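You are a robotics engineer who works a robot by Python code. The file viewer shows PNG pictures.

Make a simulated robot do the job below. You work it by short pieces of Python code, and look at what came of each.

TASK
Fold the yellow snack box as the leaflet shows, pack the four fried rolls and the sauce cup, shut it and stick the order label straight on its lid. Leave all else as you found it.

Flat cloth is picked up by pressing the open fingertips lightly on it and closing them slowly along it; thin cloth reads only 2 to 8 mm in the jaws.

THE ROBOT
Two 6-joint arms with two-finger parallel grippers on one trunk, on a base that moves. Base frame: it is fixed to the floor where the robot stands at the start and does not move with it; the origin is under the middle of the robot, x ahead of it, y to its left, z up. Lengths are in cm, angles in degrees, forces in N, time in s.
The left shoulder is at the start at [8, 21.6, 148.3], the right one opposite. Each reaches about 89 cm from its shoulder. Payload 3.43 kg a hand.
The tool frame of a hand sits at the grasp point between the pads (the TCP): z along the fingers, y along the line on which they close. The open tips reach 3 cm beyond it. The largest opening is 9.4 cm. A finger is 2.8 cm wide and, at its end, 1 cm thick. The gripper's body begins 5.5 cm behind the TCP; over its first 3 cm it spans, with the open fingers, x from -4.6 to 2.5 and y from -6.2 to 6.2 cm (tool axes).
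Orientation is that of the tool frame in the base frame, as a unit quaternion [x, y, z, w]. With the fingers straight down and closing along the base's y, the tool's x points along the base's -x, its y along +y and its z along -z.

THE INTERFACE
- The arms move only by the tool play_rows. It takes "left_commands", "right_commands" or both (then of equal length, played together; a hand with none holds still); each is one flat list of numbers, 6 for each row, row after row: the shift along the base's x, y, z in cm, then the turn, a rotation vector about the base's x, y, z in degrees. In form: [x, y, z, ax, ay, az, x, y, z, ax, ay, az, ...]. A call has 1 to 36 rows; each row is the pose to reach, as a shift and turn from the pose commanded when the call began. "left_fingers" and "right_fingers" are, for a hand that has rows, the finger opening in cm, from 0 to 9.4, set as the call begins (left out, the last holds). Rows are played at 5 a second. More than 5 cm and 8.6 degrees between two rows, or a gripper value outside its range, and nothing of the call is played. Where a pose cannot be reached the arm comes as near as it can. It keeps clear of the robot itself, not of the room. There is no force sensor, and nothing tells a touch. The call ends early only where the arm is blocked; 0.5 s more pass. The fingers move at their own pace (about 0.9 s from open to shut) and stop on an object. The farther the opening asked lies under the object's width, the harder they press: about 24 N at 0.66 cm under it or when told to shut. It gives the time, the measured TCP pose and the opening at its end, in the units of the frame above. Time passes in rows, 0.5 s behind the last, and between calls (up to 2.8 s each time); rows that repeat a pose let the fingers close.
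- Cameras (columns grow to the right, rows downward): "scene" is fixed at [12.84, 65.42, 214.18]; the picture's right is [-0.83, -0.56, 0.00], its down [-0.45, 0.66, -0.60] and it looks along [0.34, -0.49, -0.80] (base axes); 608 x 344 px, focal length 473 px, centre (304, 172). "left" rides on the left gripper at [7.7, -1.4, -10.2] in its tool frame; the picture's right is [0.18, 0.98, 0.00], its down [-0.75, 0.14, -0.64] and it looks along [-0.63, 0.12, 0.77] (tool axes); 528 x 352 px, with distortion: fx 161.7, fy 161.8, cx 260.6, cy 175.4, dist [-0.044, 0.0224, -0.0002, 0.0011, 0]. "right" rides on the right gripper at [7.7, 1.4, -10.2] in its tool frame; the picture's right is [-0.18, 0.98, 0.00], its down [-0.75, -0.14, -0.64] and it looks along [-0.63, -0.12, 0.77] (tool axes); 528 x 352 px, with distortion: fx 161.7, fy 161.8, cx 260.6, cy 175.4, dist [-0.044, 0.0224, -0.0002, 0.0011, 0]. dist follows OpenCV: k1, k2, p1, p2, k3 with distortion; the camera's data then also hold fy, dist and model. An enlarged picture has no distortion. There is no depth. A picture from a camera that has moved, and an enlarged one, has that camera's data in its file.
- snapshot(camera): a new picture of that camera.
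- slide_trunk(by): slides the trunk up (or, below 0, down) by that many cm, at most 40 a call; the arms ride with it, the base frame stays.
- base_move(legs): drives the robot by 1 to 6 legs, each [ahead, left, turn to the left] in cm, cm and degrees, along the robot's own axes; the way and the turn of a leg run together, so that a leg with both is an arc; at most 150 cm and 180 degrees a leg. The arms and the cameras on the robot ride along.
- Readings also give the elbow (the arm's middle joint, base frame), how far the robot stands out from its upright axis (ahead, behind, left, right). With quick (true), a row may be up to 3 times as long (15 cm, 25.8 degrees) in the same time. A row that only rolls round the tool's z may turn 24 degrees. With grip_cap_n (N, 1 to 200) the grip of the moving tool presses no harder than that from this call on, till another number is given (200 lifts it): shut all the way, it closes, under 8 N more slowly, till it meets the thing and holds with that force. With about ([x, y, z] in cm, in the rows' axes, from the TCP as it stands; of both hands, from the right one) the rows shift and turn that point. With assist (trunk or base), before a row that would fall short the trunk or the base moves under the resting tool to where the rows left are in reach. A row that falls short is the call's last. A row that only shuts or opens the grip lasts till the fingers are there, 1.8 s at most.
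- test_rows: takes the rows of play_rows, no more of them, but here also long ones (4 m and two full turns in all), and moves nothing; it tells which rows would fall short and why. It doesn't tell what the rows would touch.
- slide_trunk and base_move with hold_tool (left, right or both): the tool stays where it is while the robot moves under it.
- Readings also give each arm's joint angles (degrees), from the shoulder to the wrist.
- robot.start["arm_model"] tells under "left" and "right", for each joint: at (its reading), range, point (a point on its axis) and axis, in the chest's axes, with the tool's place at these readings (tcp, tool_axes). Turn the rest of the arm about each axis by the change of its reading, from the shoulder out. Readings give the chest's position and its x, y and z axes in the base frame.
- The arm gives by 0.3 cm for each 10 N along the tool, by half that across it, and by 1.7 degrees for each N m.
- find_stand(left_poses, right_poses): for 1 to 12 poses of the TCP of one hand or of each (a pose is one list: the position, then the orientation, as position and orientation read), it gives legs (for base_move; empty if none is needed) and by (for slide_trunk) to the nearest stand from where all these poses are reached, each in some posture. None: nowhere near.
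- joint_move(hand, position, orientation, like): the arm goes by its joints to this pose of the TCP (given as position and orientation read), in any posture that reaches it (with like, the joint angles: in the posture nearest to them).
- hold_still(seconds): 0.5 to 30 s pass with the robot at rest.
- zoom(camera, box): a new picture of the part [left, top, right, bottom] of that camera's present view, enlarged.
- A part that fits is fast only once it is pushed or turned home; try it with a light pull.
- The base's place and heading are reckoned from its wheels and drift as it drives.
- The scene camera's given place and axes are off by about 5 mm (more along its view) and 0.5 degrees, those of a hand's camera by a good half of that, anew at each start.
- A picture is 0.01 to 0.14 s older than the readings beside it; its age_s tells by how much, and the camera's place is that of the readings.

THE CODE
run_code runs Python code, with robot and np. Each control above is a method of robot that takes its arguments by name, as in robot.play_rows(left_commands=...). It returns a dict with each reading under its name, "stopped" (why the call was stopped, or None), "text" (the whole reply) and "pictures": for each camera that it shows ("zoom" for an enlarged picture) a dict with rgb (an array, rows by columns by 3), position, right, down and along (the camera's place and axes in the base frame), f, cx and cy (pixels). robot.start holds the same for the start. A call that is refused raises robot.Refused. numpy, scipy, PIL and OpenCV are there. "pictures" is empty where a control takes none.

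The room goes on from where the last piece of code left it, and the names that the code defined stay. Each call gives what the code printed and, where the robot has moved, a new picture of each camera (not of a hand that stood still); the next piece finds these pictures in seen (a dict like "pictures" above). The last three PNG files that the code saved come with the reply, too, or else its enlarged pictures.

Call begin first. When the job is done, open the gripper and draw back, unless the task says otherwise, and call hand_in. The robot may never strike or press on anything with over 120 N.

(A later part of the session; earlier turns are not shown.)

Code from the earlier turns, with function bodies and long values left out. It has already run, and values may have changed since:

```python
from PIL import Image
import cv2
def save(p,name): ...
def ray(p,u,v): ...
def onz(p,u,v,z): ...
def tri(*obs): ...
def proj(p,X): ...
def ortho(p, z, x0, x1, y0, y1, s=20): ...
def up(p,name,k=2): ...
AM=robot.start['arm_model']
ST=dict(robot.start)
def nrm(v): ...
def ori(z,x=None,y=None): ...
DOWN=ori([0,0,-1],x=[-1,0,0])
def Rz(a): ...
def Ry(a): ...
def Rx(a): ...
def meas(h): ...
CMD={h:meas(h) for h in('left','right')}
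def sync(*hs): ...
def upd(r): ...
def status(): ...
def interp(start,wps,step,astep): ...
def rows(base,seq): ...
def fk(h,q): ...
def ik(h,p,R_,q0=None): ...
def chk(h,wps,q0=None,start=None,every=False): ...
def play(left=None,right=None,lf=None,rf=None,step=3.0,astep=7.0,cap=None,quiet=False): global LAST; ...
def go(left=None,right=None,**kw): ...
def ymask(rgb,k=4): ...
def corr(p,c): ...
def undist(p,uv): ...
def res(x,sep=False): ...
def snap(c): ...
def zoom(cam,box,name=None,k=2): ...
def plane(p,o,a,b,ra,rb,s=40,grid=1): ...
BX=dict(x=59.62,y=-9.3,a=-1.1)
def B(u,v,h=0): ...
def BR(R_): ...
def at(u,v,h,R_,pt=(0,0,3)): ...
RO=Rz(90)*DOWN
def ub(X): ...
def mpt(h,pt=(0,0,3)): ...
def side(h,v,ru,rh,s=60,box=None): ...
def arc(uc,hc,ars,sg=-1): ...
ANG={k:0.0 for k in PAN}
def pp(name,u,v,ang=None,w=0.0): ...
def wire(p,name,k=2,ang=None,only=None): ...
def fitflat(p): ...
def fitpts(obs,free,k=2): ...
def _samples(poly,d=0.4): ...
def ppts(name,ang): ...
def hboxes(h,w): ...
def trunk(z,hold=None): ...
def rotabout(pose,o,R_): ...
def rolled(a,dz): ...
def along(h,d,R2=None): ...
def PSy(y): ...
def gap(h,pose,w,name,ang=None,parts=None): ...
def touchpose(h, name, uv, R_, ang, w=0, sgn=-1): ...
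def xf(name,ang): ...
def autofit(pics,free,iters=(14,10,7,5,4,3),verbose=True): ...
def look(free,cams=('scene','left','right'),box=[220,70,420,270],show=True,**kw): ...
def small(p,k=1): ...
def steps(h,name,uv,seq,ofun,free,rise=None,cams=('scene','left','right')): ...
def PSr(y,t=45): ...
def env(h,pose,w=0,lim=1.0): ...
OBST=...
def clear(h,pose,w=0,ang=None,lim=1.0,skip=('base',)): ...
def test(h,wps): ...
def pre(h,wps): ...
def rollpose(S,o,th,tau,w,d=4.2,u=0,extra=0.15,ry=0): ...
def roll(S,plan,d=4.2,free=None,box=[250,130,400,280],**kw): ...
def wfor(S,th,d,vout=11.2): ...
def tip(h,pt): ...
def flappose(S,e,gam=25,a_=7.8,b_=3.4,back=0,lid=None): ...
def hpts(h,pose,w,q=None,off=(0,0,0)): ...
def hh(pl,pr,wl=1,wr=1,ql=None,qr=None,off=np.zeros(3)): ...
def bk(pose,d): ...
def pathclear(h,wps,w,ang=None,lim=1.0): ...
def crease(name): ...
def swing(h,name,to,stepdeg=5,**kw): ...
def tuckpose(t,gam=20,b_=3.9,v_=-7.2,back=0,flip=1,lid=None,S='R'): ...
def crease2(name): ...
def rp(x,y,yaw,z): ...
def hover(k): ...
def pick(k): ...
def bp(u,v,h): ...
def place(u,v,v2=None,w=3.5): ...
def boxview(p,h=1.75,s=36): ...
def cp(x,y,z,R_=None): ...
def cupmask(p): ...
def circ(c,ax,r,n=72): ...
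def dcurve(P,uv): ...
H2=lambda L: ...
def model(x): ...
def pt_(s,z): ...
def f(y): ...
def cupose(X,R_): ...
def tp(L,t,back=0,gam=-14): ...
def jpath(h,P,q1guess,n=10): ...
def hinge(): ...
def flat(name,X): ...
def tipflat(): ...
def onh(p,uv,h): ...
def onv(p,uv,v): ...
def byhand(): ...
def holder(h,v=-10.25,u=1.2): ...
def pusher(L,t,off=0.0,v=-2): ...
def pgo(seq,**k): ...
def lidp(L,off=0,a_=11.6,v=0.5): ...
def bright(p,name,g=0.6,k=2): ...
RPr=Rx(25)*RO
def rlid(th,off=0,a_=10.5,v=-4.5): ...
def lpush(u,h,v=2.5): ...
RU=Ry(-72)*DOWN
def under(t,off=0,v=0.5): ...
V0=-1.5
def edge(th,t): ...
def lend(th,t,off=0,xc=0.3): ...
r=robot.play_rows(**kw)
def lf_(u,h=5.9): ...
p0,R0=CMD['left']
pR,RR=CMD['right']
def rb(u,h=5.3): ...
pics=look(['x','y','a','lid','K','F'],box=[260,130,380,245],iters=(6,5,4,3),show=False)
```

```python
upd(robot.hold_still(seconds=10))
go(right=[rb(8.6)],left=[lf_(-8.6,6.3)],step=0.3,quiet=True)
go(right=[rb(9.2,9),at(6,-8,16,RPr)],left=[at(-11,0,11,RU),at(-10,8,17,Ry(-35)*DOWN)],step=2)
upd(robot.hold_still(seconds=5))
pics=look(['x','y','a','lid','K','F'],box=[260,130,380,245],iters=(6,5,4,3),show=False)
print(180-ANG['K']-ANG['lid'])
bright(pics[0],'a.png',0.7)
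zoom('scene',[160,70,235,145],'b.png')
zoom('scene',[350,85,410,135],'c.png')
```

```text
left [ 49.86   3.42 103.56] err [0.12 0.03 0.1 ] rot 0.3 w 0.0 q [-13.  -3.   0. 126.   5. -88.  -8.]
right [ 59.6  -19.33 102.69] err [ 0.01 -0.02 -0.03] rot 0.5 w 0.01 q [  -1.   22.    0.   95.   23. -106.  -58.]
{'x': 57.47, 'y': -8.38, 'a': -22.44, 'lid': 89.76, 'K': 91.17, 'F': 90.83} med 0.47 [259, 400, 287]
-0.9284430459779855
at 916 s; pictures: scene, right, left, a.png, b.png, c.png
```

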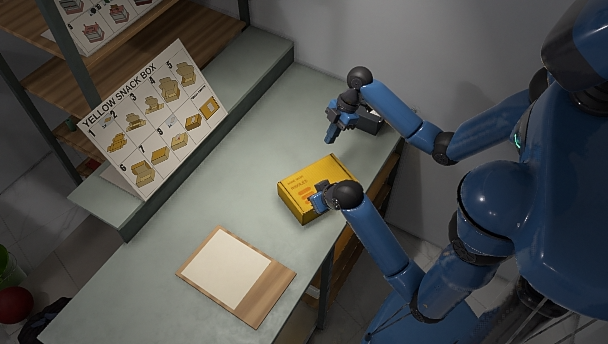

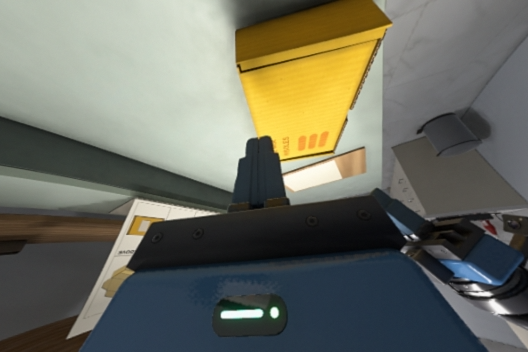

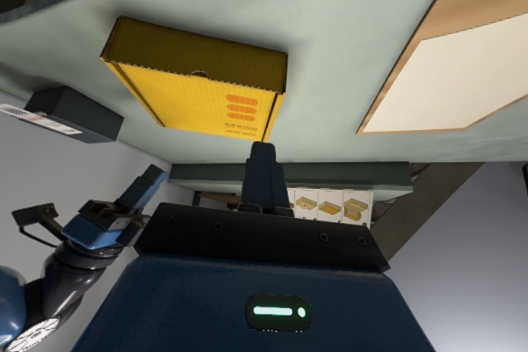

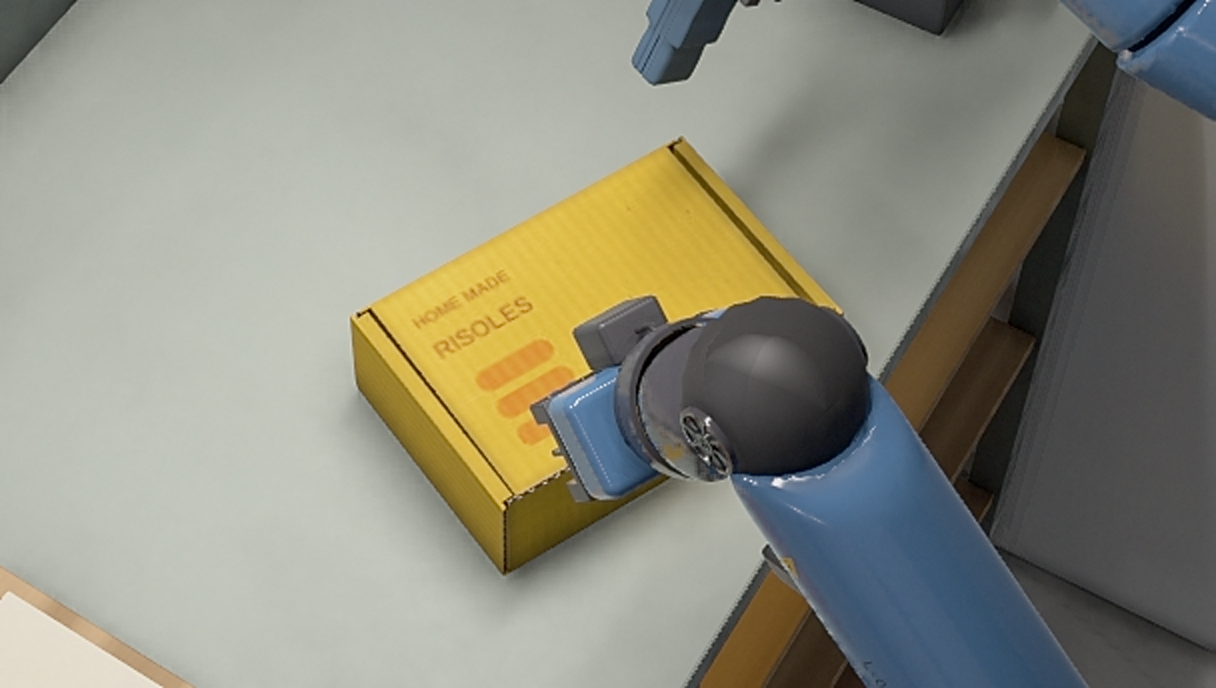

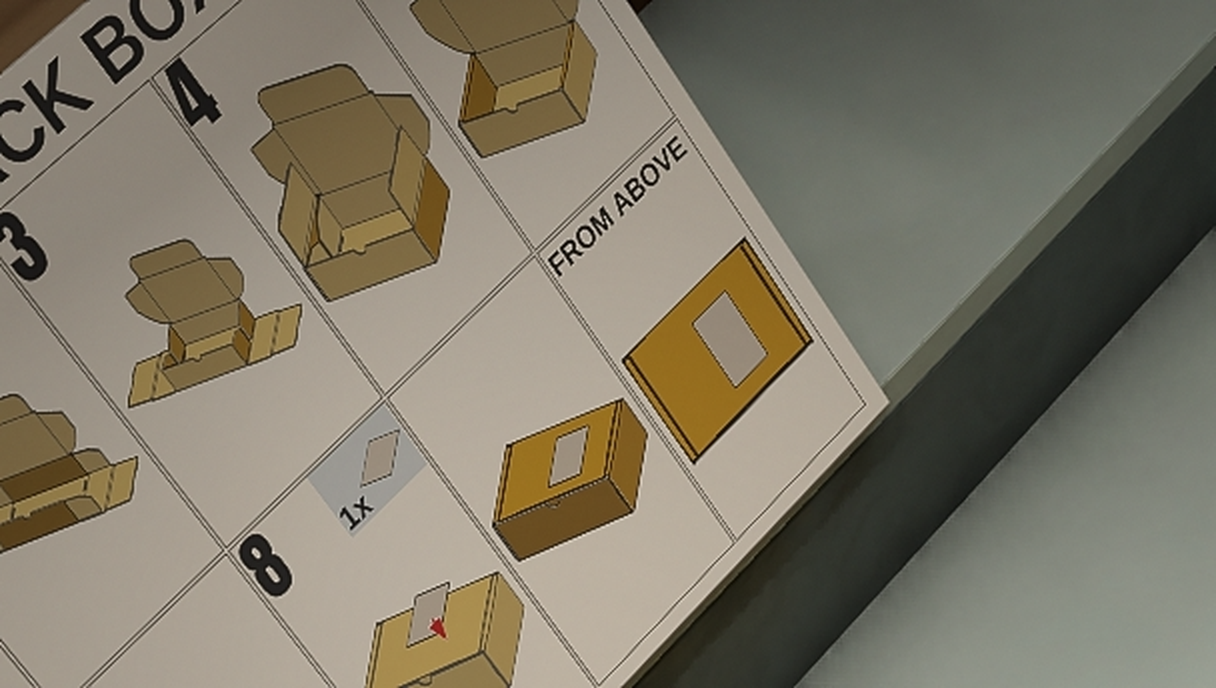

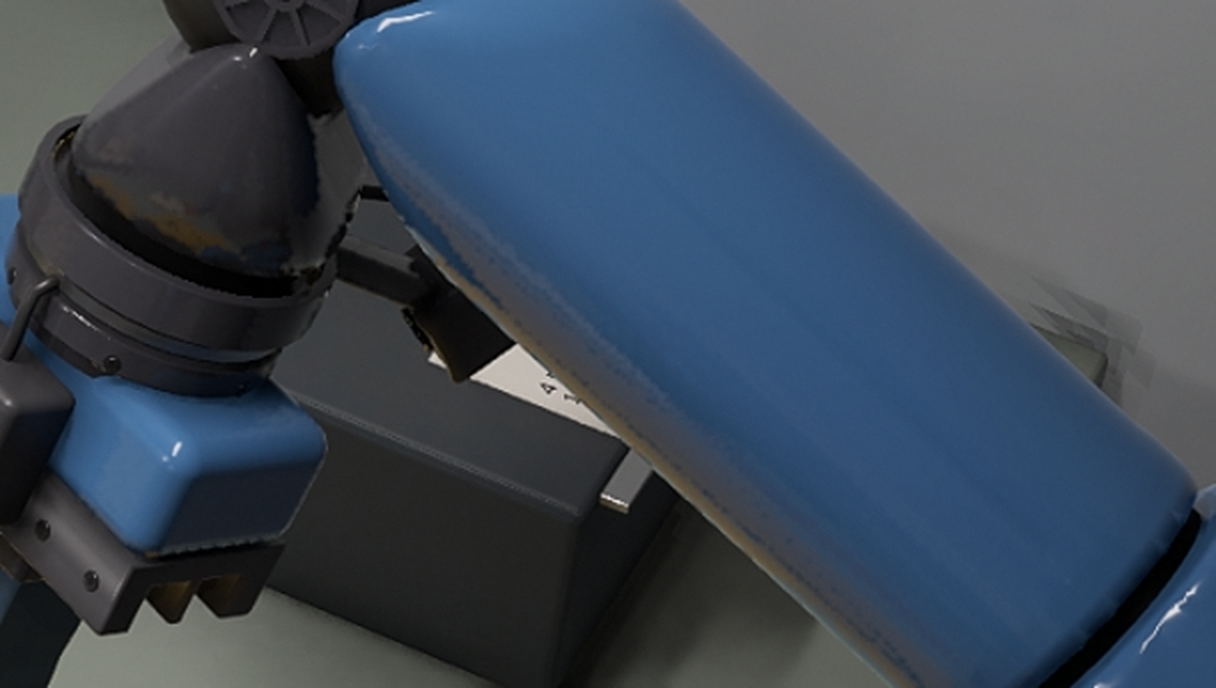

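```python
Hm=cv2.getPerspectiveTransform(np.float32([[622,360],[745,238],[813,343],[694,463]]),np.float32([[7.25,10.9],[7.25,-10.9],[-7.25,-10.9],[-7.25,10.9]]))
Lc=cv2.perspectiveTransform(np.float32([[[692,323],[726,290],[768,356],[736,389]]]),Hm)[0];print(Lc,Lc.mean(0))
print(OBST)
Rv=Rx(10)*RO
W=[cp(57,-30,104,Rv),cp(55,-37,101,Rv)]
print(pre('right',W));pathclear('right',W,0)
```

```text
[[ 4.6   0.88]
 [ 4.53 -5.14]
 [-4.5  -4.96]
 [-4.57  0.94]] [ 0.02 -2.07]
[('printer', (53, -54, 80), (65.5, -40.7, 91.3)), ('label', (49.5, -52, 90), (60, -43.5, 91.8)), ('wall', (0, -70, 0), (120, -60, 200)), ('ledge', (98, -62, 80), (130, 40, 94)), ('tray', (46.5, 18.5, 80), (77.5, 39, 85.0))]
[(array([ 58.3, -24.9, 104.8]), array([   3.,   24.,    0.,   97.,   20., -115.,  -73.]), 0.7), (array([ 57.9, -26.8, 105.5]), array([   5.,   23.,    0.,   99.,   18., -115.,  -78.]), 1.92), (array([ 57.4, -28.7, 106.2]), array([   6.,   23.,    0.,  100.,   15., -115.,  -84.]), 3.04), (array([ 57. , -30.5, 107. ]), array([   7.,   22.,    0.,  101.,   13., -115.,  -90.]), 4.04), (array([ 56.3, -32.9, 106. ]), array([  10.,   22.,    0.,  101.,   13., -115.,  -93.]), 3.79), (array([ 55.7, -35.2, 105. ]), array([  13.,   21.,    0.,  100.,   12., -115.,  -96.]), 3.49), (array([ 55. , -37.5, 104. ]), array([  16.,   21.,    0.,   99.,   12., -115., -100.]), 3.15)]
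at 916 s; pictures: none, as the robot has not moved
```

```python
def RLb(pitch,yaw=0): return Rz(yaw)*Ry(-(90-pitch))*RO
W=[cp(54,-27,101,Rx(12)*RLb(65,-10)),cp(52,-40,98,RLb(45))]
print(pre('right',W));pathclear('right',W,3)
go(right=W,rf=3,step=3)
pr=snap('right');ps=zoom('scene',[350,85,410,135],'c.png')
up(pr,'a.png');Image.fromarray(ortho(pr,91,45,70,-60,-36,30)).save('b.png')
print(LAST['text'])
```

```text
[]
left [ 49.88   3.39 103.54] err [ 0.14 -0.    0.08] rot 0.3 w 0.0 q [-13.  -3.   0. 126.   5. -88.  -8.]
right [ 49.98 -40.24 100.07] err [ 0.1  -0.24 -0.05] rot 0.5 w 3.01 q [  24.  -10.    0.  122.   18.  -70. -114.]
time: 918.1
left_position: [49.88, 3.39, 103.54]
left_orientation: [0.186, 0.935, -0.057, 0.296]
left_grip_width: 0.0
left_joint angles: [-12.9, -3.2, 0.0, 126.4, 5.2, -88.4, -8.0]
left_elbow: [11.18, 14.38, 106.09]
right_position: [49.98, -40.24, 100.07]
right_orientation: [0.653, -0.652, 0.274, -0.273]
right_grip_width: 3.01
right_joint angles: [24.2, -9.5, 0.0, 121.7, 18.0, -70.3, -113.9]
right_elbow: [7.12, -27.36, 105.82]
right joints allow a turn about the tool's z of: [280.0, -50.0]
trunk travel left (down, up): [-75.4, 8.6]
robot x, y, heading: [1.2, -6.89, -0.1]
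stands out: [52.5, 35.2, 34.8, 43.7]
chest position: [1.53, -6.8, 142.33]
chest axes: [[1.0, -0.0013, 0.0], [0.0013, 1.0, 0.0002], [0.0, -0.0002, 1.0]]
at 918 s; pictures: scene, right, c.png, a.png, b.png
```

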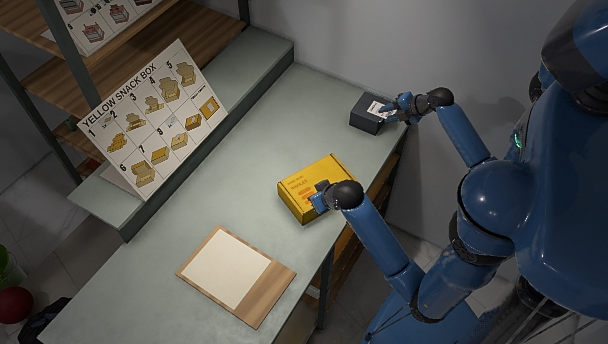

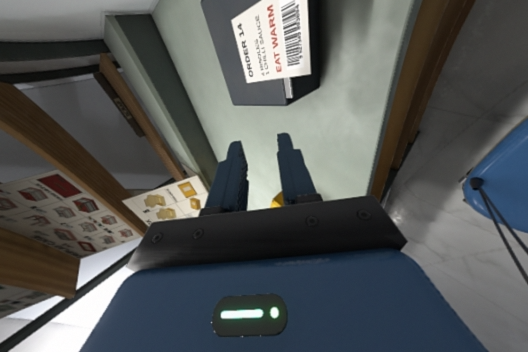

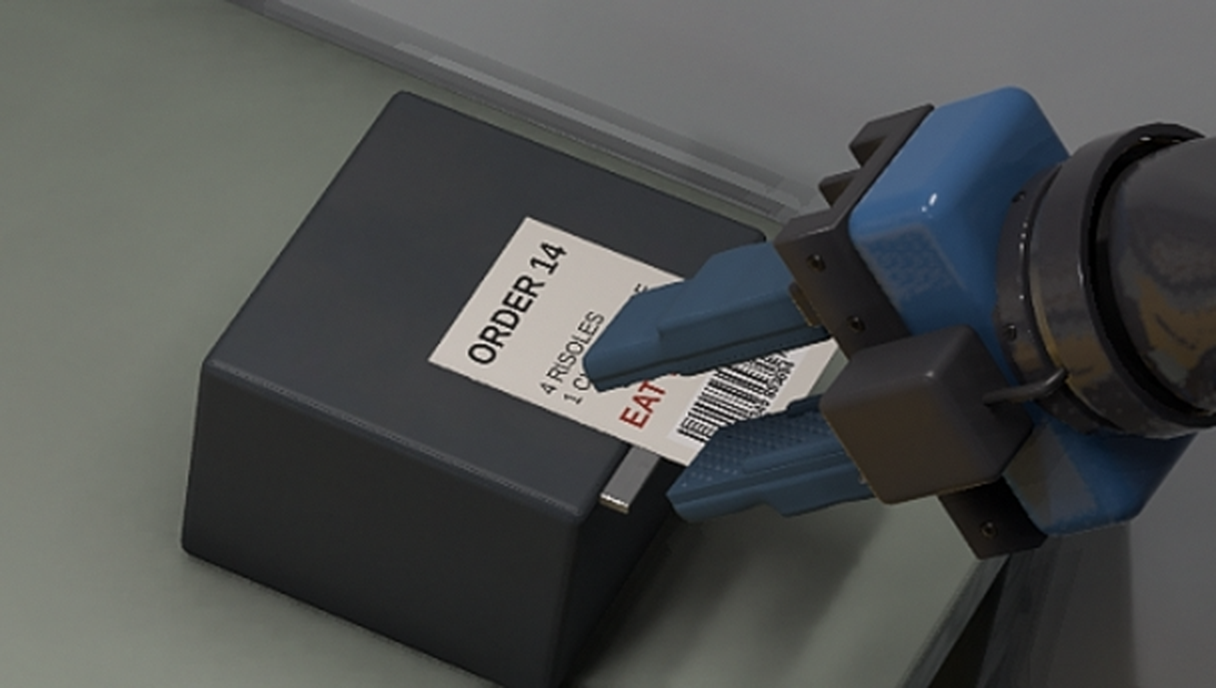

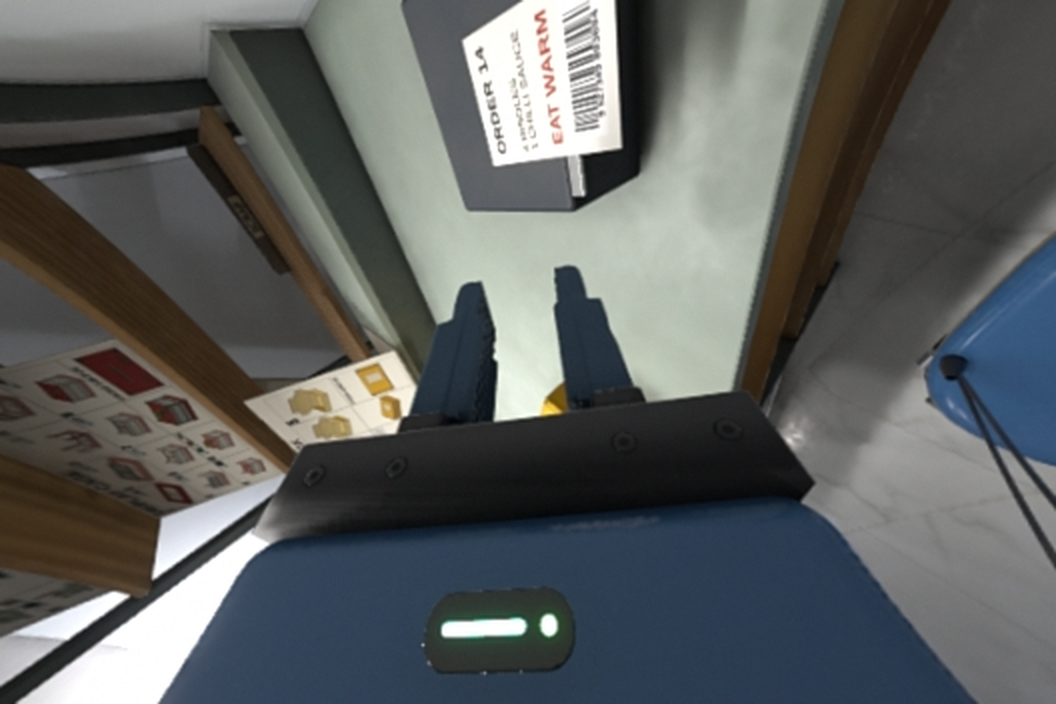

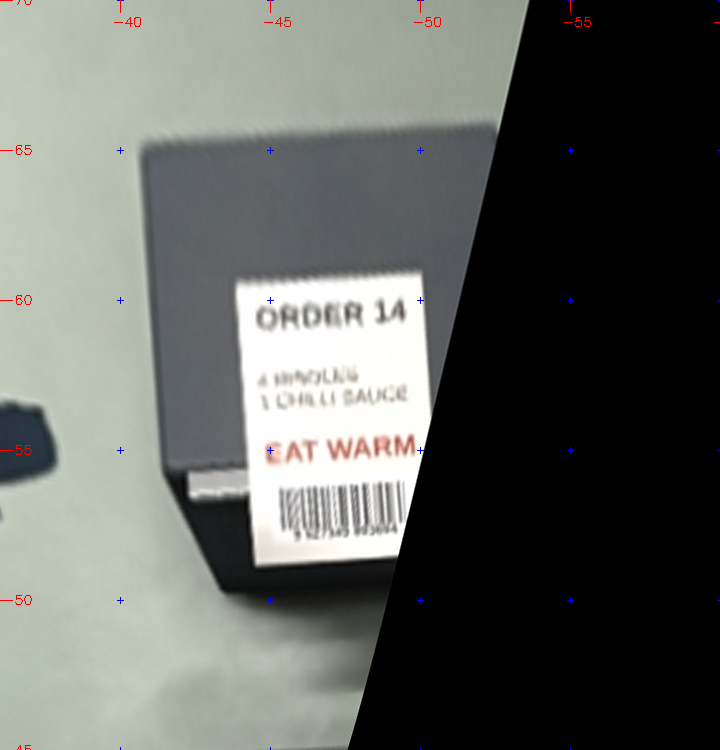

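```python
pr1=pr;ps1=ps
h2=lambda u,v:((u+0.5)/2-0.5,(v+0.5)/2-0.5)
print('FL',tri((pr1,*h2(493,165)),(ps1,*h2(428,359))))
print('FR',tri((pr1,*h2(463,39)),(ps1,*h2(526,216))))
for z in (91,91.3,91.6,91.9):
    A=[onz(pr1,*h2(*q),z) for q in [(493,165),(463,39),(622,149)]]
    print(z,A,np.linalg.norm(A[0]-A[1]),np.linalg.norm(A[0]-A[2]))
W=[cp(46,-46,94,RLb(15,3.5))]
print(pre('right',W));pathclear('right',W,3)
go(right=W,step=2)
pr2=snap('right');up(pr2,'a.png');ps2=zoom('scene',[350,85,410,135],'c.png')
```

```text
FL (array([ 59.75, -44.02,  91.59]), [0.06, 0.06])
FR (array([ 60.1 , -49.96,  91.53]), [0.0, 0.0])
91 [array([ 60.57, -43.89,  91.  ]), array([ 60.76, -50.04,  91.  ]), array([ 51.13, -44.45,  91.  ])] 6.148909198690605 9.460466566230139
91.3 [array([ 60.2 , -43.97,  91.3 ]), array([ 60.38, -49.99,  91.3 ]), array([ 50.94, -44.51,  91.3 ])] 6.0254312213455705 9.270488272748882
91.6 [array([ 59.82, -44.04,  91.6 ]), array([ 60.01, -49.94,  91.6 ]), array([ 50.76, -44.57,  91.6 ])] 5.901953244000529 9.080509979267617
91.9 [array([ 59.45, -44.12,  91.9 ]), array([ 59.63, -49.89,  91.9 ]), array([ 50.57, -44.63,  91.9 ])] 5.778475266655487 8.890531685786353
[(array([ 43.1, -46.2,  94.8]), array([  53.,  -18.,    0.,  105.,   72.,  -57., -172.]), 0.87)]
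PRECHECK
  right
  (array([ 43.1, -46.2,  94.8]), array([  53.,  -18.,    0.,  105.,   72.,  -57., -172.]), 0.87)
Traceback (most recent call last):
  File "code192", line 10, in <module>
    go(right=W,step=2)
    ~~^^^^^^^^^^^^^^^^
  File "code11", line 16, in go
    print('PRECHECK',h,*b[:3],sep='\n  ');raise RuntimeError('precheck')
                                          ^^^^^^^^^^^^^^^^^^^^^^^^^^^^^^
RuntimeError: precheck
at 918 s; pictures: none, as the robot has not moved
```

```python
def RLB(pitch,yaw=0): return Rz(yaw)*Ry(-(90-pitch))*Rz(180)*RO
for nm,Rf,q7 in (('A',RLb,-120),('B',RLB,50)):
    for dz in (0,-8,-16,-22):
        out=[]
        for P in [cp(47,-47.7,91.6,Rf(0,3.2)),cp(52.7,-47.5,91.6,Rf(0,3.2)),(at(-2.9,-2.05,9,Rf(16))),(at(-7,-2.05,10,Rf(16)))]:
            best=None
            for q5 in (-60,0,60):
                q,e=ik('right',P[0]-[0,0,dz],P[1],[10,0,0,100,q5,-30,q7-q5])
                if best is None or e<best[1]-1e-3: best=(q,e)
            out.append((np.round(best[0]).astype(int).tolist(),round(best[1],2)))
        print(nm,dz,out)
```

```text
A 0 [([56, -11, 0, 81, -78, 61, -23], 0.0), ([46, -6, 0, 76, -74, 52, -26], 0.0), ([-50, 2, 0, 82, -75, -71, 1], 0.0), ([-56, 0, 0, 86, -74, -78, 0], 0.0)]
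A -8 [([56, -16, 0, 100, -87, 59, -7], 0.0), ([46, -10, 0, 95, -86, 49, -7], 0.0), ([-50, 1, 0, 98, -71, -76, -14], 0.0), ([-56, 0, 0, 101, -72, -82, -14], 0.0)]
A -16 [([56, -17, 0, 115, -95, 59, 10], 0.0), ([46, -11, 0, 111, -98, 50, 12], 0.0), ([-50, 3, 0, 110, -68, -81, -28], 0.0), ([-56, 2, 0, 113, -71, -87, -27], 0.0)]
A -22 [([56, -16, 0, 125, -101, 61, 23], 0.0), ([46, -10, 0, 120, -107, 52, 26], 0.0), ([-50, 7, 0, 117, -67, -85, -38], 0.0), ([-56, 6, 0, 120, -70, -90, -38], 0.0)]
B 0 [([56, -11, 0, 81, -78, 61, 157], 0.0), ([46, -6, 0, 76, -74, 52, 154], 0.0), ([-50, 2, 0, 82, 105, 71, 1], 0.0), ([-56, 0, 0, 86, 106, 78, 0], 0.0)]
B -8 [([56, -16, 0, 100, 93, -59, -7], 0.0), ([46, -10, 0, 95, 94, -49, -7], 0.0), ([-50, 1, 0, 98, -71, -76, 166], 0.0), ([-56, 0, 0, 101, -72, -82, 166], 0.0)]
B -16 [([56, -17, 0, 115, 85, -59, 10], 0.0), ([46, -11, 0, 111, 82, -50, 12], 0.0), ([-50, 3, 0, 110, -68, -81, 152], 0.0), ([-56, 2, 0, 113, -71, -87, 153], 0.0)]
B -22 [([56, -16, 0, 125, 79, -61, 23], 0.0), ([46, -10, 0, 120, 73, -52, 26], 0.0), ([-50, 7, 0, 117, -67, -85, 142], 0.0), ([-56, 6, 0, 120, -70, -90, 142], 0.0)]
at 918 s; pictures: none, as the robot has not moved
```

```python
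print('bar',tri((pr1,*h2(585,195)),(ps1,*h2(628,505))),tri((pr1,*h2(573,196)),(ps1,*h2(601,495))))
Pa=cp(46,-36,104,RLb(40,0));Pb=cp(45,-44,101,RLb(0,0))
qa,e=ik('right',*Pa);qb,e2=ik('right',*Pb,[50,-15,0,100,-85,55,-10]);print(np.round(qa),e,np.round(qb),e2)
for s in np.linspace(0,1,11):
    q=qa+(qb-qa)*s;p,R_,J=fk('right',q);print(round(s,1),p+R_.apply([0,0,3]),R_.apply([0,0,1]),clear('right',(p,R_),3,None,2.0))
```

```text
bar (array([ 53.03, -42.49,  91.45]), [0.0, 0.0]) (array([ 53.78, -42.4 ,  91.47]), [0.03, 0.03])
[  22.  -21.    0.  140.   18.  -72. -111.] 6.533517994371014e-11 [ 52. -24.   0. 109. -86.  53.  -7.] 1.0233341837742416e-14
0.0 [ 46. -36. 104.] [ 0.77  0.   -0.64] []
0.1 [ 46.64 -43.08 104.36] [ 0.79 -0.25 -0.55] []
0.2 [ 46.14 -49.15 105.66] [ 0.78 -0.46 -0.42] []
0.3 [ 45.1  -53.65 107.63] [ 0.75 -0.61 -0.26] []
0.4 [ 44.11 -56.33 109.81] [ 0.73 -0.68 -0.09] []
0.5 [ 43.61 -57.19 111.6 ] [ 0.73 -0.68  0.06] ['tip+/wall 1.6', 'tip-/wall 1.9']
0.6 [ 43.75 -56.45 112.44] [ 0.77 -0.61  0.18] []
0.7 [ 44.4  -54.43 111.89] [ 0.84 -0.5   0.23] []
0.8 [ 45.18 -51.49 109.7 ] [ 0.91 -0.35  0.22] []
0.9 [ 45.56 -47.94 105.95] [ 0.97 -0.18  0.13] []
1.0 [ 45. -44. 101.] [ 1.  0. -0.] []
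at 918 s; pictures: none, as the robot has not moved
```

```python
for Pa,Pb in [(cp(50,-30,104,RLb(25,0)),cp(49,-33,102,RLb(0,10))),(cp(50,-28,104,RLb(20,10)),cp(49,-31,102,RLb(0,20))),(cp(50,-26,104,RLb(15,0)),cp(50,-28,102,RLb(-10,5)))]:
    qa,e=ik('right',*Pa);qb,e2=ik('right',*Pb,[30,-15,0,100,-85,45,-10]);print(np.round(qa),round(e,2),np.round(qb),round(e2,2))
    for s in np.linspace(0,1,6):
        q=qa+(qb-qa)*s;p,R_,J=fk('right',q);print('  ',round(s,1),p+R_.apply([0,0,3]),R_.apply([0,0,1]),clear('right',(p,R_),3,None,3.0))
```

```text
[  5. -25.   0. 133.   6. -43. -97.] 0.0 [ 28. -26.   0. 112. -84.  38.  -7.] 0.0
   0.0 [ 50. -30. 104.] [ 0.91 -0.   -0.42] []
   0.2 [ 50.87 -37.42 106.28] [ 0.94 -0.25 -0.22] []
   0.4 [ 50.64 -40.86 109.  ] [ 0.94 -0.33 -0.01] []
   0.6 [ 50.4  -40.36 110.07] [ 0.96 -0.24  0.14] []
   0.8 [ 50.19 -37.18 107.87] [ 0.99 -0.05  0.15] []
   1.0 [ 49. -33. 102.] [0.98 0.17 0.  ] []
[  10.  -26.    0.  130.   31.  -39. -123.] 0.0 [ 31. -23.   0. 110. -87.  52.  -4.] 0.0
   0.0 [ 50. -28. 104.] [ 0.93  0.16 -0.34] []
   0.2 [ 51.02 -38.08 105.67] [ 0.96 -0.2  -0.19] []
   0.4 [ 50.45 -42.71 109.63] [ 0.94 -0.34  0.07] []
   0.6 [ 50.22 -41.41 112.05] [ 0.94 -0.22  0.26] []
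   0.8 [ 50.36 -36.41 109.73] [0.97 0.06 0.24] []
   1.0 [ 49. -31. 102.] [ 0.94  0.34 -0.  ] []
[ -8. -28.   0. 127. -17. -25. -72.] 0.0 [  5. -26.   0. 104. -25.  24. -65.] 0.0
   0.0 [ 50. -26. 104.] [ 0.97  0.   -0.26] []
   0.2 [ 50.82 -26.79 103.68] [ 0.99 -0.   -0.17] []
   0.4 [ 51.22 -27.4  103.33] [ 1.    0.01 -0.08] []
   0.6 [ 51.21 -27.81 102.94] [1.   0.03 0.01] []
   0.8 [ 50.8  -28.01 102.49] [0.99 0.05 0.09] []
   1.0 [ 50. -28. 102.] [0.98 0.09 0.17] []
at 918 s; pictures: none, as the robot has not moved
```

```python
pathclear('right',[Pa],3)
go(right=[Pa],step=3)
r=robot.joint_move(hand='right',position=list(Pb[0]),orientation=list(Pb[1].as_quat()),like=list(qb));upd(r);print(r['stopped']);sync('right');status()
ZL=91.57
W=[cp(48,-38,99,RLb(-5,3.2)),cp(47.5,-47.75,93.5,RLb(0,3.2))]
print(pre('right',W));pathclear('right',W,3)
go(right=W,rf=2.4,step=2.5)
pr2=snap('right');up(pr2,'a.png');ps2=zoom('scene',[350,85,410,135],'c.png')
```

```text
left [ 49.89   3.39 103.53] err [ 0.15 -0.    0.07] rot 0.3 w 0.0 q [-13.  -3.   0. 126.   5. -88.  -8.]
right [ 47.15 -26.24 104.78] err [ 0.05 -0.24  0.  ] rot 0.5 w 3.01 q [ -8. -28.   0. 128. -18. -26. -72.]
Traceback (most recent call last):
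  File "code197", line 3, in <module>
    r=robot.joint_move(hand='right',position=list(Pb[0]),orientation=list(Pb[1].as_quat()),like=list(qb));upd(r);print(r['stopped']);sync('right');status()
Refused: it found no way there; nothing moved
at 920 s; pictures: scene, right
```

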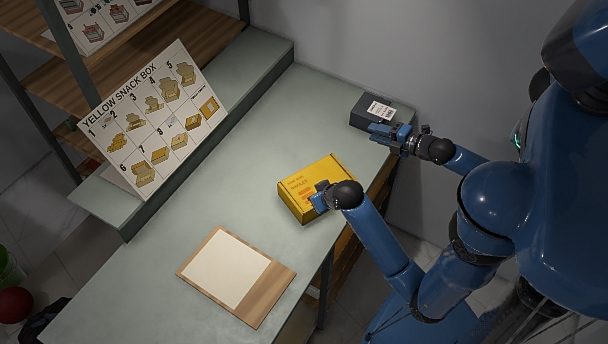

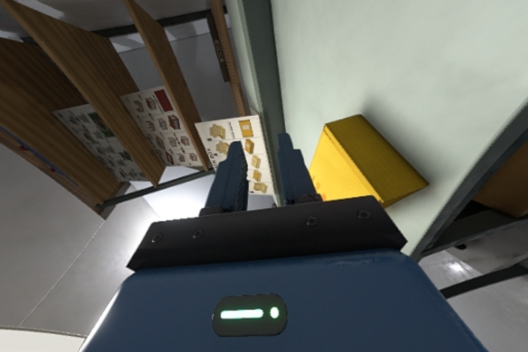

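```python
Wj=jpath('right',Pb,qb,12)
r=robot.test_rows(right_commands=rows(CMD['right'],Wj));print(r['text'])
W=[cp(48,-38,99,RLb(-5,3.2)),cp(47.5,-47.75,93.5,RLb(0,3.2))]
r=robot.test_rows(right_commands=rows(CMD['right'],Wj+interp(Pb,W,3,5)));print(r['text'])
print(AM['right']['range'])
```

```text
goal q [  5. -26.   0. 104. -25.  24. -65.] 0.0
every row is in reach
right hand would fall short: row 14, 15, 16, 17, 18, 19, 20 (row 14: the arm would meet the robot's body; short by 0.6 cm and 0.0 degrees; another posture of the arm reaches the last pose; with assist the robot looks for a place from which the rows are in reach)
[[-107.0, 107.0], [-66.0, 124.0], [0.0, 0.0], [2.0, 147.0], [-164.0, 164.0], [-115.0, 115.0], [-172.0, 172.0]]
at 920 s; pictures: scene
```

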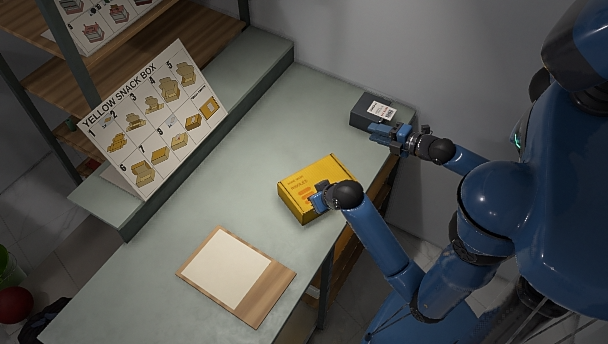

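```python
for W in ([cp(51,-32,96,RLb(-5,3.2)),cp(50,-39,93,RLb(0,3.2)),cp(49,-47.65,92.6,RLb(0,3.2)),cp(49,-47.65,91.6,RLb(0,3.2)),cp(52.7,-47.5,91.6,RLb(0,3.2)),cp(52.7,-47.5,95,RLb(0,3.2))],):
    S=Wj+interp(Pb,W,3,5);print(len(S))
    r=robot.test_rows(right_commands=rows(CMD['right'],S));print(r['text'])
    q=qb
    for P in W:
        q,e=ik('right',*P,q);print(np.round(q),round(e,2),fk('right',q)[2][3],clear('right',P,2.4,None,1.5))
```

```text
26
right hand would fall short: row 17, 18, 19, 20, 21, 22, 23, 24, 25, 26 (row 17: the arm would meet the robot's body; short by 1.2 cm and 1.0 degrees; another posture of the arm reaches the last pose; with assist the robot looks for a place from which the rows are in reach)
[ 15. -22.   0.  94. -40.  29. -52.] 0.0 [ -0.37 -25.68 107.38] []
[ 35. -19.   0.  90. -68.  42. -29.] 0.0 [  2.93 -23.76 106.81] []
[ 52. -10.   0.  82. -78.  57. -22.] 0.0 [  7.71 -26.07 106.03] ['tip+/label 0.4', 'cam/wall 1.2']
[ 52. -10.   0.  80. -77.  58. -24.] 0.0 [  8.   -26.44 106.  ] ['tip+/label 0.4', 'tip-/label 1.0', 'cam/wall 1.2']
[ 46.  -6.   0.  76. -74.  52. -26.] 0.0 [  9.38 -28.25 105.92] ['tip+/printer 0.2', 'tip+/label -0.4', 'fin+/label -0.3', 'tip-/label 1.0', 'fin-/label 1.0', 'cam/wall 1.3']
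[ 46.  -8.   0.  85. -79.  51. -17.] 0.0 [  8.37 -27.2  105.95] ['tip+/label 1.0', 'fin+/label 0.5', 'cam/wall 1.3']
at 920 s; pictures: scene
```

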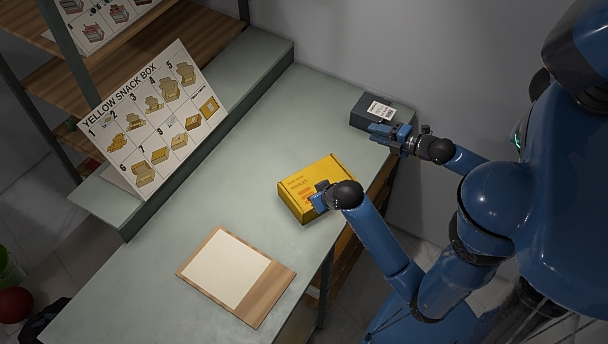

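```python
ps=snap('scene')
for q in [(590,126),(700,168),(745,183),(832,218)]: print(onz(ps,*h2(*q),84))
for q in [(240,3),(500,110),(760,222)]: print(onz(ps2,*h2(*q),84))
up(ps,'a.png');print(ST['stands out'])
```

```text
[100.48 -57.86  84.  ]
[ 75.42 -59.85  84.  ]
[ 65.98 -61.15  84.  ]
[ 47.72 -62.15  84.  ]
Traceback (most recent call last):
  File "code200", line 3, in <module>
    for q in [(240,3),(500,110),(760,222)]: print(onz(ps2,*h2(*q),84))
                                                      ^^^
NameError: name 'ps2' is not defined
at 920 s; pictures: none, as the robot has not moved
```

```python
r=robot.base_move(legs=[[-6,0,0]]);upd(r);print(r['stopped'],ST['robot x, y, heading'],ST['chest position']);sync();status()
Pb=cp(46,-28,101,RLb(-10,3));qb,e=ik('right',*Pb,qb)
Wj=jpath('right',Pb,qb,12)
W=[cp(49,-33,97,RLb(-5,3.2)),cp(48.5,-40,94,RLb(0,3.2)),cp(48.5,-47.7,93,RLb(0,3.2))]
S=Wj+interp(Pb,W+[cp(48.5,-47.7,91.6,RLb(0,3.2)),cp(52.7,-47.5,91.6,RLb(0,3.2)),cp(52.7,-47.5,95,RLb(0,3.2)),cp(48,-47.5,97,RLb(0,3.2))],3,5);print(len(S))
r=robot.test_rows(right_commands=rows(CMD['right'],S));print(r['text'])
```

```text
None [-4.77, -6.74, 0.1] [-5.2, -6.9, 142.33]
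left [ 43.41   3.41 103.76] err [0. 0. 0.] rot 0.0 w 0.0 q [-13.  -3.   0. 126.   5. -88.  -8.]
right [ 40.62 -26.26 105.02] err [0. 0. 0.] rot 0.0 w 3.01 q [ -8. -28.   0. 128. -18. -26. -72.]
goal q [  2. -22.   0.  99. -13.  23. -77.] 0.0
28
every row is in reach
at 921 s; pictures: scene, right, left
```

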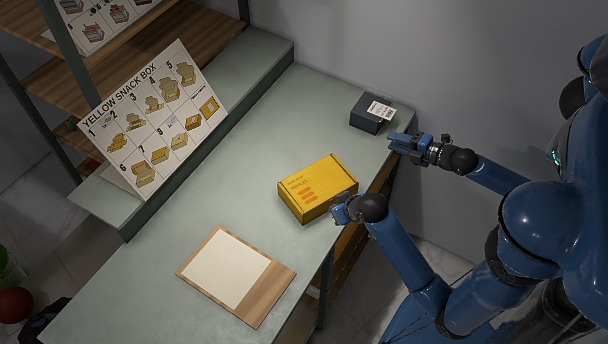

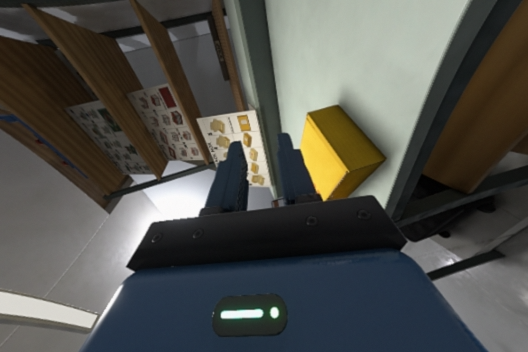

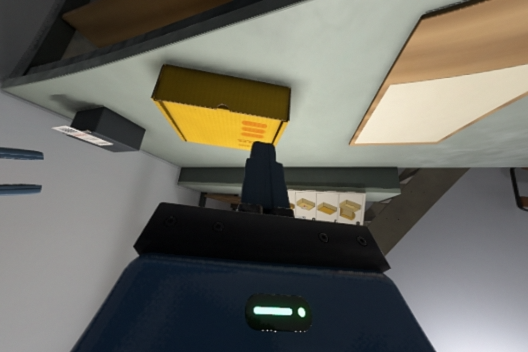

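```python
upd(robot.hold_still(seconds=1.5));sync();status();print(ST['chest position'])
Wj=jpath('right',Pb,qb,12)
pathclear('right',Wj+W,2.4)
play(right=Wj,rf=2.4,step=2.5)
go(right=W,step=2.5)
pr2=snap('right');up(pr2,'a.png');ps2=zoom('scene',[350,85,410,135],'c.png');pl2=zoom('left',[0,90,160,190],'b.png')
```

```text
left [ 43.8    3.47 103.48] err [0. 0. 0.] rot 0.0 w 0.0 q [-13.  -3.   0. 126.   5. -88.  -8.]
right [ 41.   -26.25 104.77] err [0. 0. 0.] rot 0.0 w 3.01 q [ -8. -28.   0. 128. -18. -26. -72.]
[-4.77, -6.79, 142.24]
goal q [  2. -23.   0. 100. -14.  23. -76.] 0.0
right [ 45.5  -41.45  93.83] ['tip+/label 0.9']
right [ 45.5  -42.73  93.67] ['tip+/label 0.9']
right [ 45.5  -44.02  93.5 ] ['tip+/label 0.9']
right [ 45.5  -45.3   93.33] ['tip+/label 0.9']
right [ 45.5  -46.58  93.17] ['tip+/label 0.9']
right [ 45.5  -47.87  93.  ] ['tip+/label 0.9']
left [ 43.76   3.47 103.5 ] err [-0.04  0.    0.02] rot 0.0 w 0.0 q [-13.  -3.   0. 126.   5. -88.  -8.]
right [ 43.1  -28.03 100.51] err [0.05 0.12 0.03] rot 0.3 w 2.39 q [  2. -23.   0. 100. -13.  23. -77.]
left [ 43.78   3.44 103.49] err [-0.02 -0.03  0.01] rot 0.0 w 0.0 q [-13.  -3.   0. 126.   5. -88.  -8.]
right [ 45.41 -47.82  92.8 ] err [-0.09  0.05 -0.2 ] rot 0.2 w 2.39 q [ 44.  -5.   0.  78. -74.  49. -23.]
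at 928 s; pictures: scene, right, left, a.png, c.png, b.png
```

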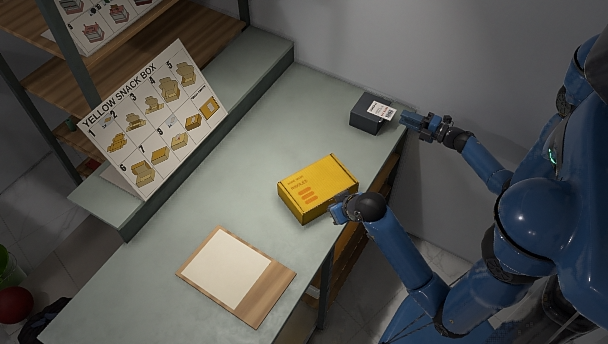

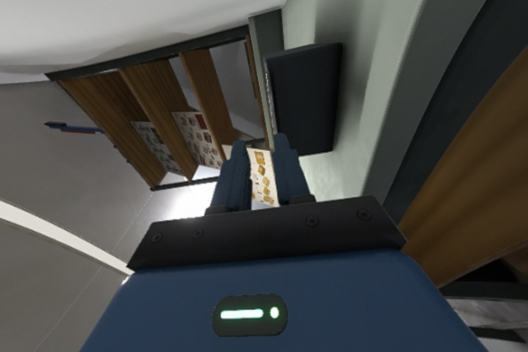

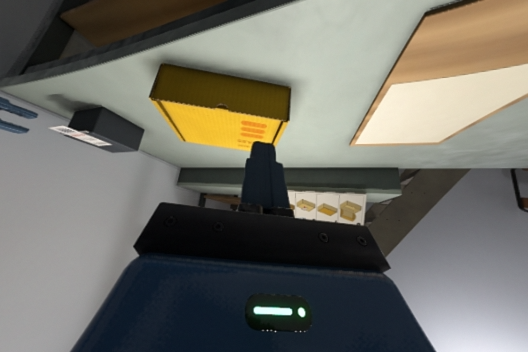

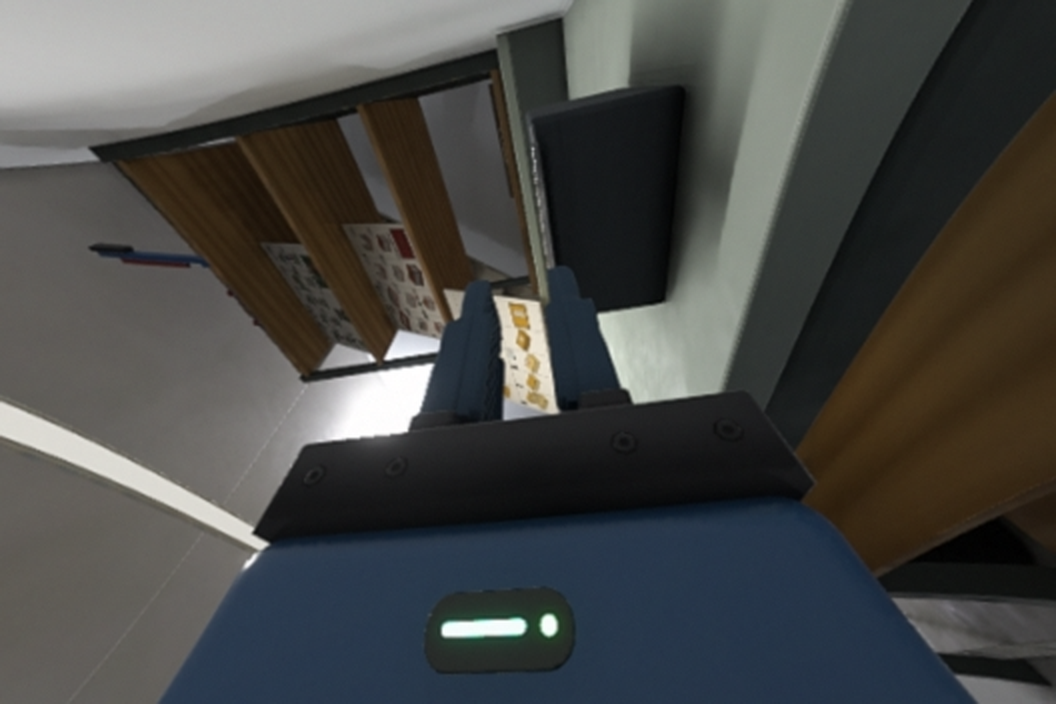

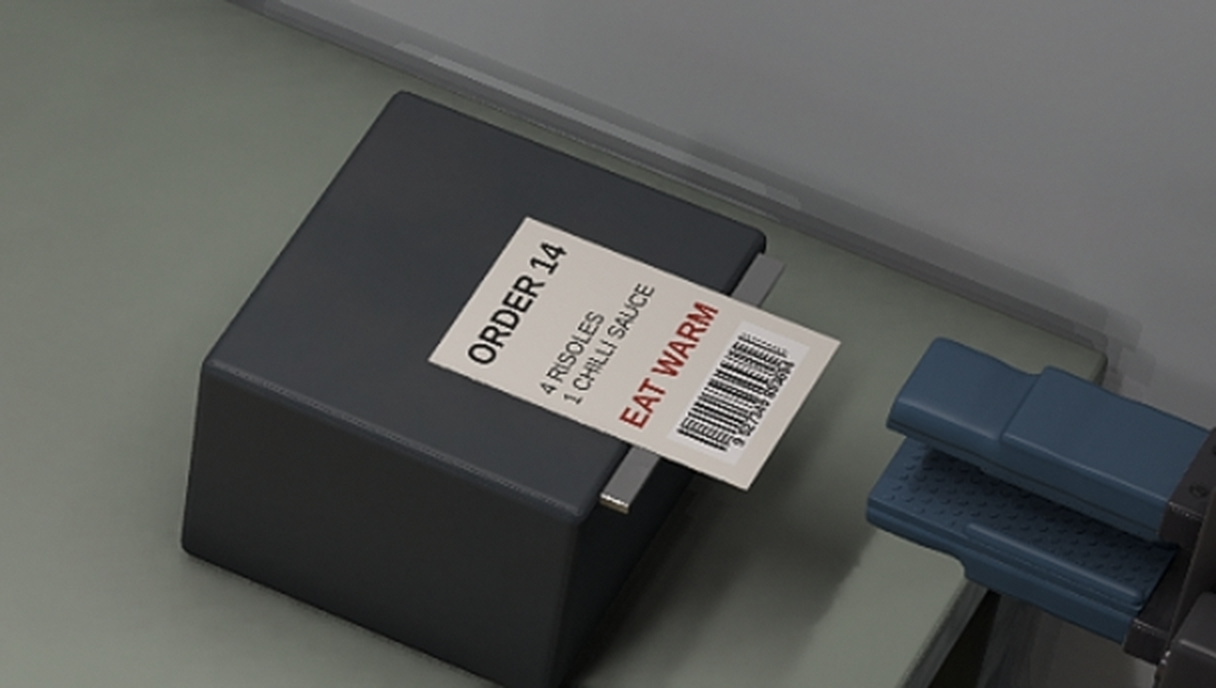

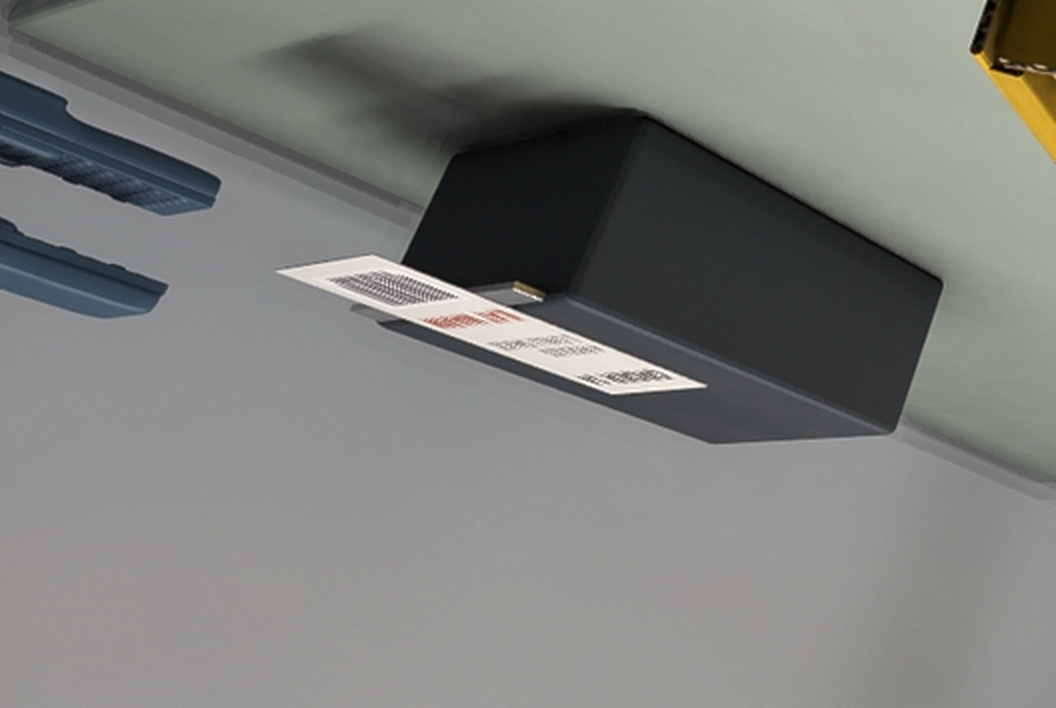

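```python
cs={'FL':((428,359),(707,386)),'FR':((526,216),(610,394)),'NR':((841,342),(275,270)),'NL':((748,490),(373,254)),'bar':((629,506),(513,284))}
LC={}
for k,(a,b) in cs.items():
    LC[k],e=tri((ps2,*h2(*a)),(pl2,*h2(*b)));print(k,LC[k],e,'| scene@91.55',onz(ps2,*h2(*a),91.55))
pz=zoom('right',[230,50,310,160]);im=np.ascontiguousarray(cv2.resize((((np.asarray(pz['rgb'])/255.)**0.6)*255).astype(np.uint8),None,fx=2,fy=2,interpolation=cv2.INTER_CUBIC))
for k in ('FL','FR','NR','NL'):
    u,v=(proj(pz,LC[k])[0]+0.5)*2-0.5;cv2.drawMarker(im,(int(u),int(v)),(255,0,0),cv2.MARKER_CROSS,8,1)
Image.fromarray(im).save('a.png');print(pz['position'])
```

```text
FL [ 59.82 -44.34  91.19] [0.04, 0.04] | scene@91.55 [ 59.71 -43.99  91.55]
FR [ 60.17 -50.31  91.2 ] [0.07, 0.07] | scene@91.55 [ 60.1  -49.94  91.55]
NR [ 51.2  -50.91  91.15] [0.05, 0.05] | scene@91.55 [ 51.12 -50.52  91.55]
NL [ 50.79 -44.89  91.2 ] [0.03, 0.03] | scene@91.55 [ 50.71 -44.57  91.55]
bar [ 53.13 -42.95  90.93] [0.03, 0.03] | scene@91.55 [ 52.97 -42.39  91.55]
[ 36.07 -55.87  91.44]
at 928 s; pictures: a.png
```

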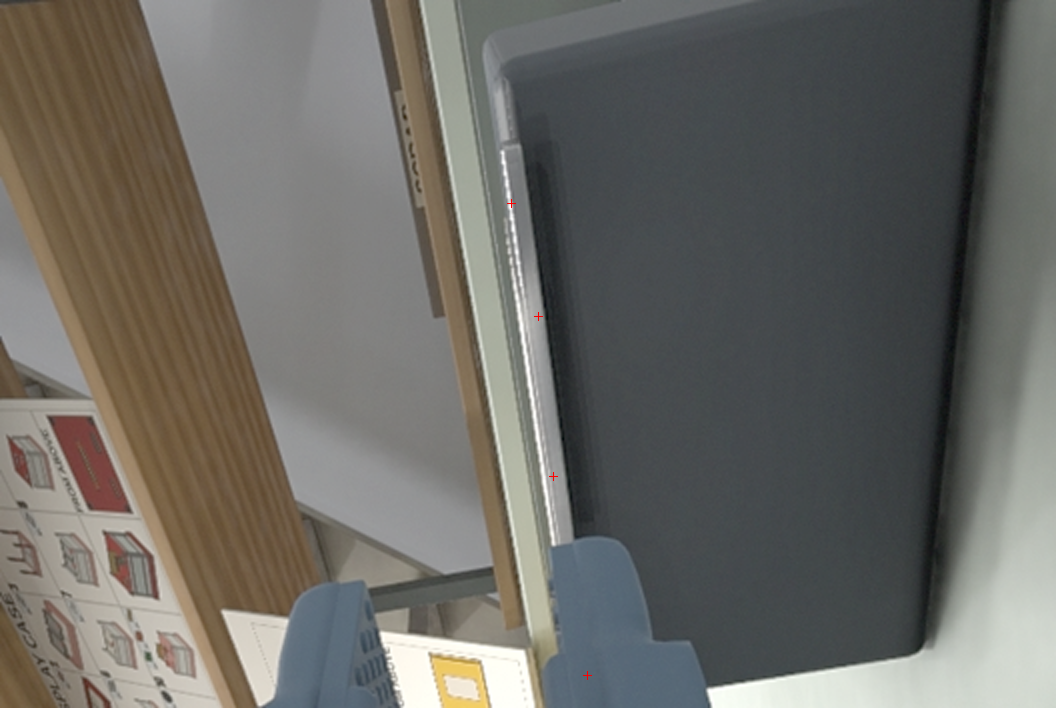

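```python
YL=3.6;ZL=91.42
def lab(d,dz=0): 
    c=np.array([50.95,-47.7,ZL+dz])+Rz(YL).apply([d,0,0]);return cp(*c,RLb(0,YL))
def servo(h,P,n=2,lim=0.4):
    for i in range(n):
        m=meas(h);e=P[0]-m[0]
        if np.linalg.norm(e)<0.06: break
        e=np.clip(e,-lim,lim)
        go(**{h:[(CMD[h][0]+e*0.8,CMD[h][1])]},quiet=True)
    m=meas(h);print('servo err',m[0]-P[0],np.degrees((m[1]*P[1].inv()).as_rotvec()))
go(right=[lab(-2.0),lab(-0.6)],rf=2.0,step=0.8)
go(right=[lab(1.6)],step=0.5)
servo('right',lab(1.6))
pz=zoom('right',[210,90,310,190]);bright(pz,'a.png',0.7);zoom('scene',[360,90,410,130],'c.png');zoom('left',[10,100,130,170],'b.png')
```

```text
left [ 43.76   3.47 103.5 ] err [-0.04  0.    0.02] rot 0.0 w 0.0 q [-13.  -3.   0. 126.   5. -88.  -8.]
right [ 47.37 -47.78  91.47] err [0.01 0.15 0.05] rot 0.2 w 1.99 q [ 41.  -1.   0.  71. -71.  49. -28.]
left [ 43.78   3.47 103.49] err [-0.02  0.    0.01] rot 0.0 w 0.0 q [-13.  -3.   0. 126.   5. -88.  -8.]
right [ 49.52 -47.78  91.5 ] err [-0.03  0.01  0.08] rot 0.2 w 1.99 q [ 39.   2.   0.  67. -68.  46. -30.]
servo err [-0.05  0.02  0.04] [ 0.18 -0.17  0.01]
at 932 s; pictures: scene, right, a.png, c.png, b.png
```

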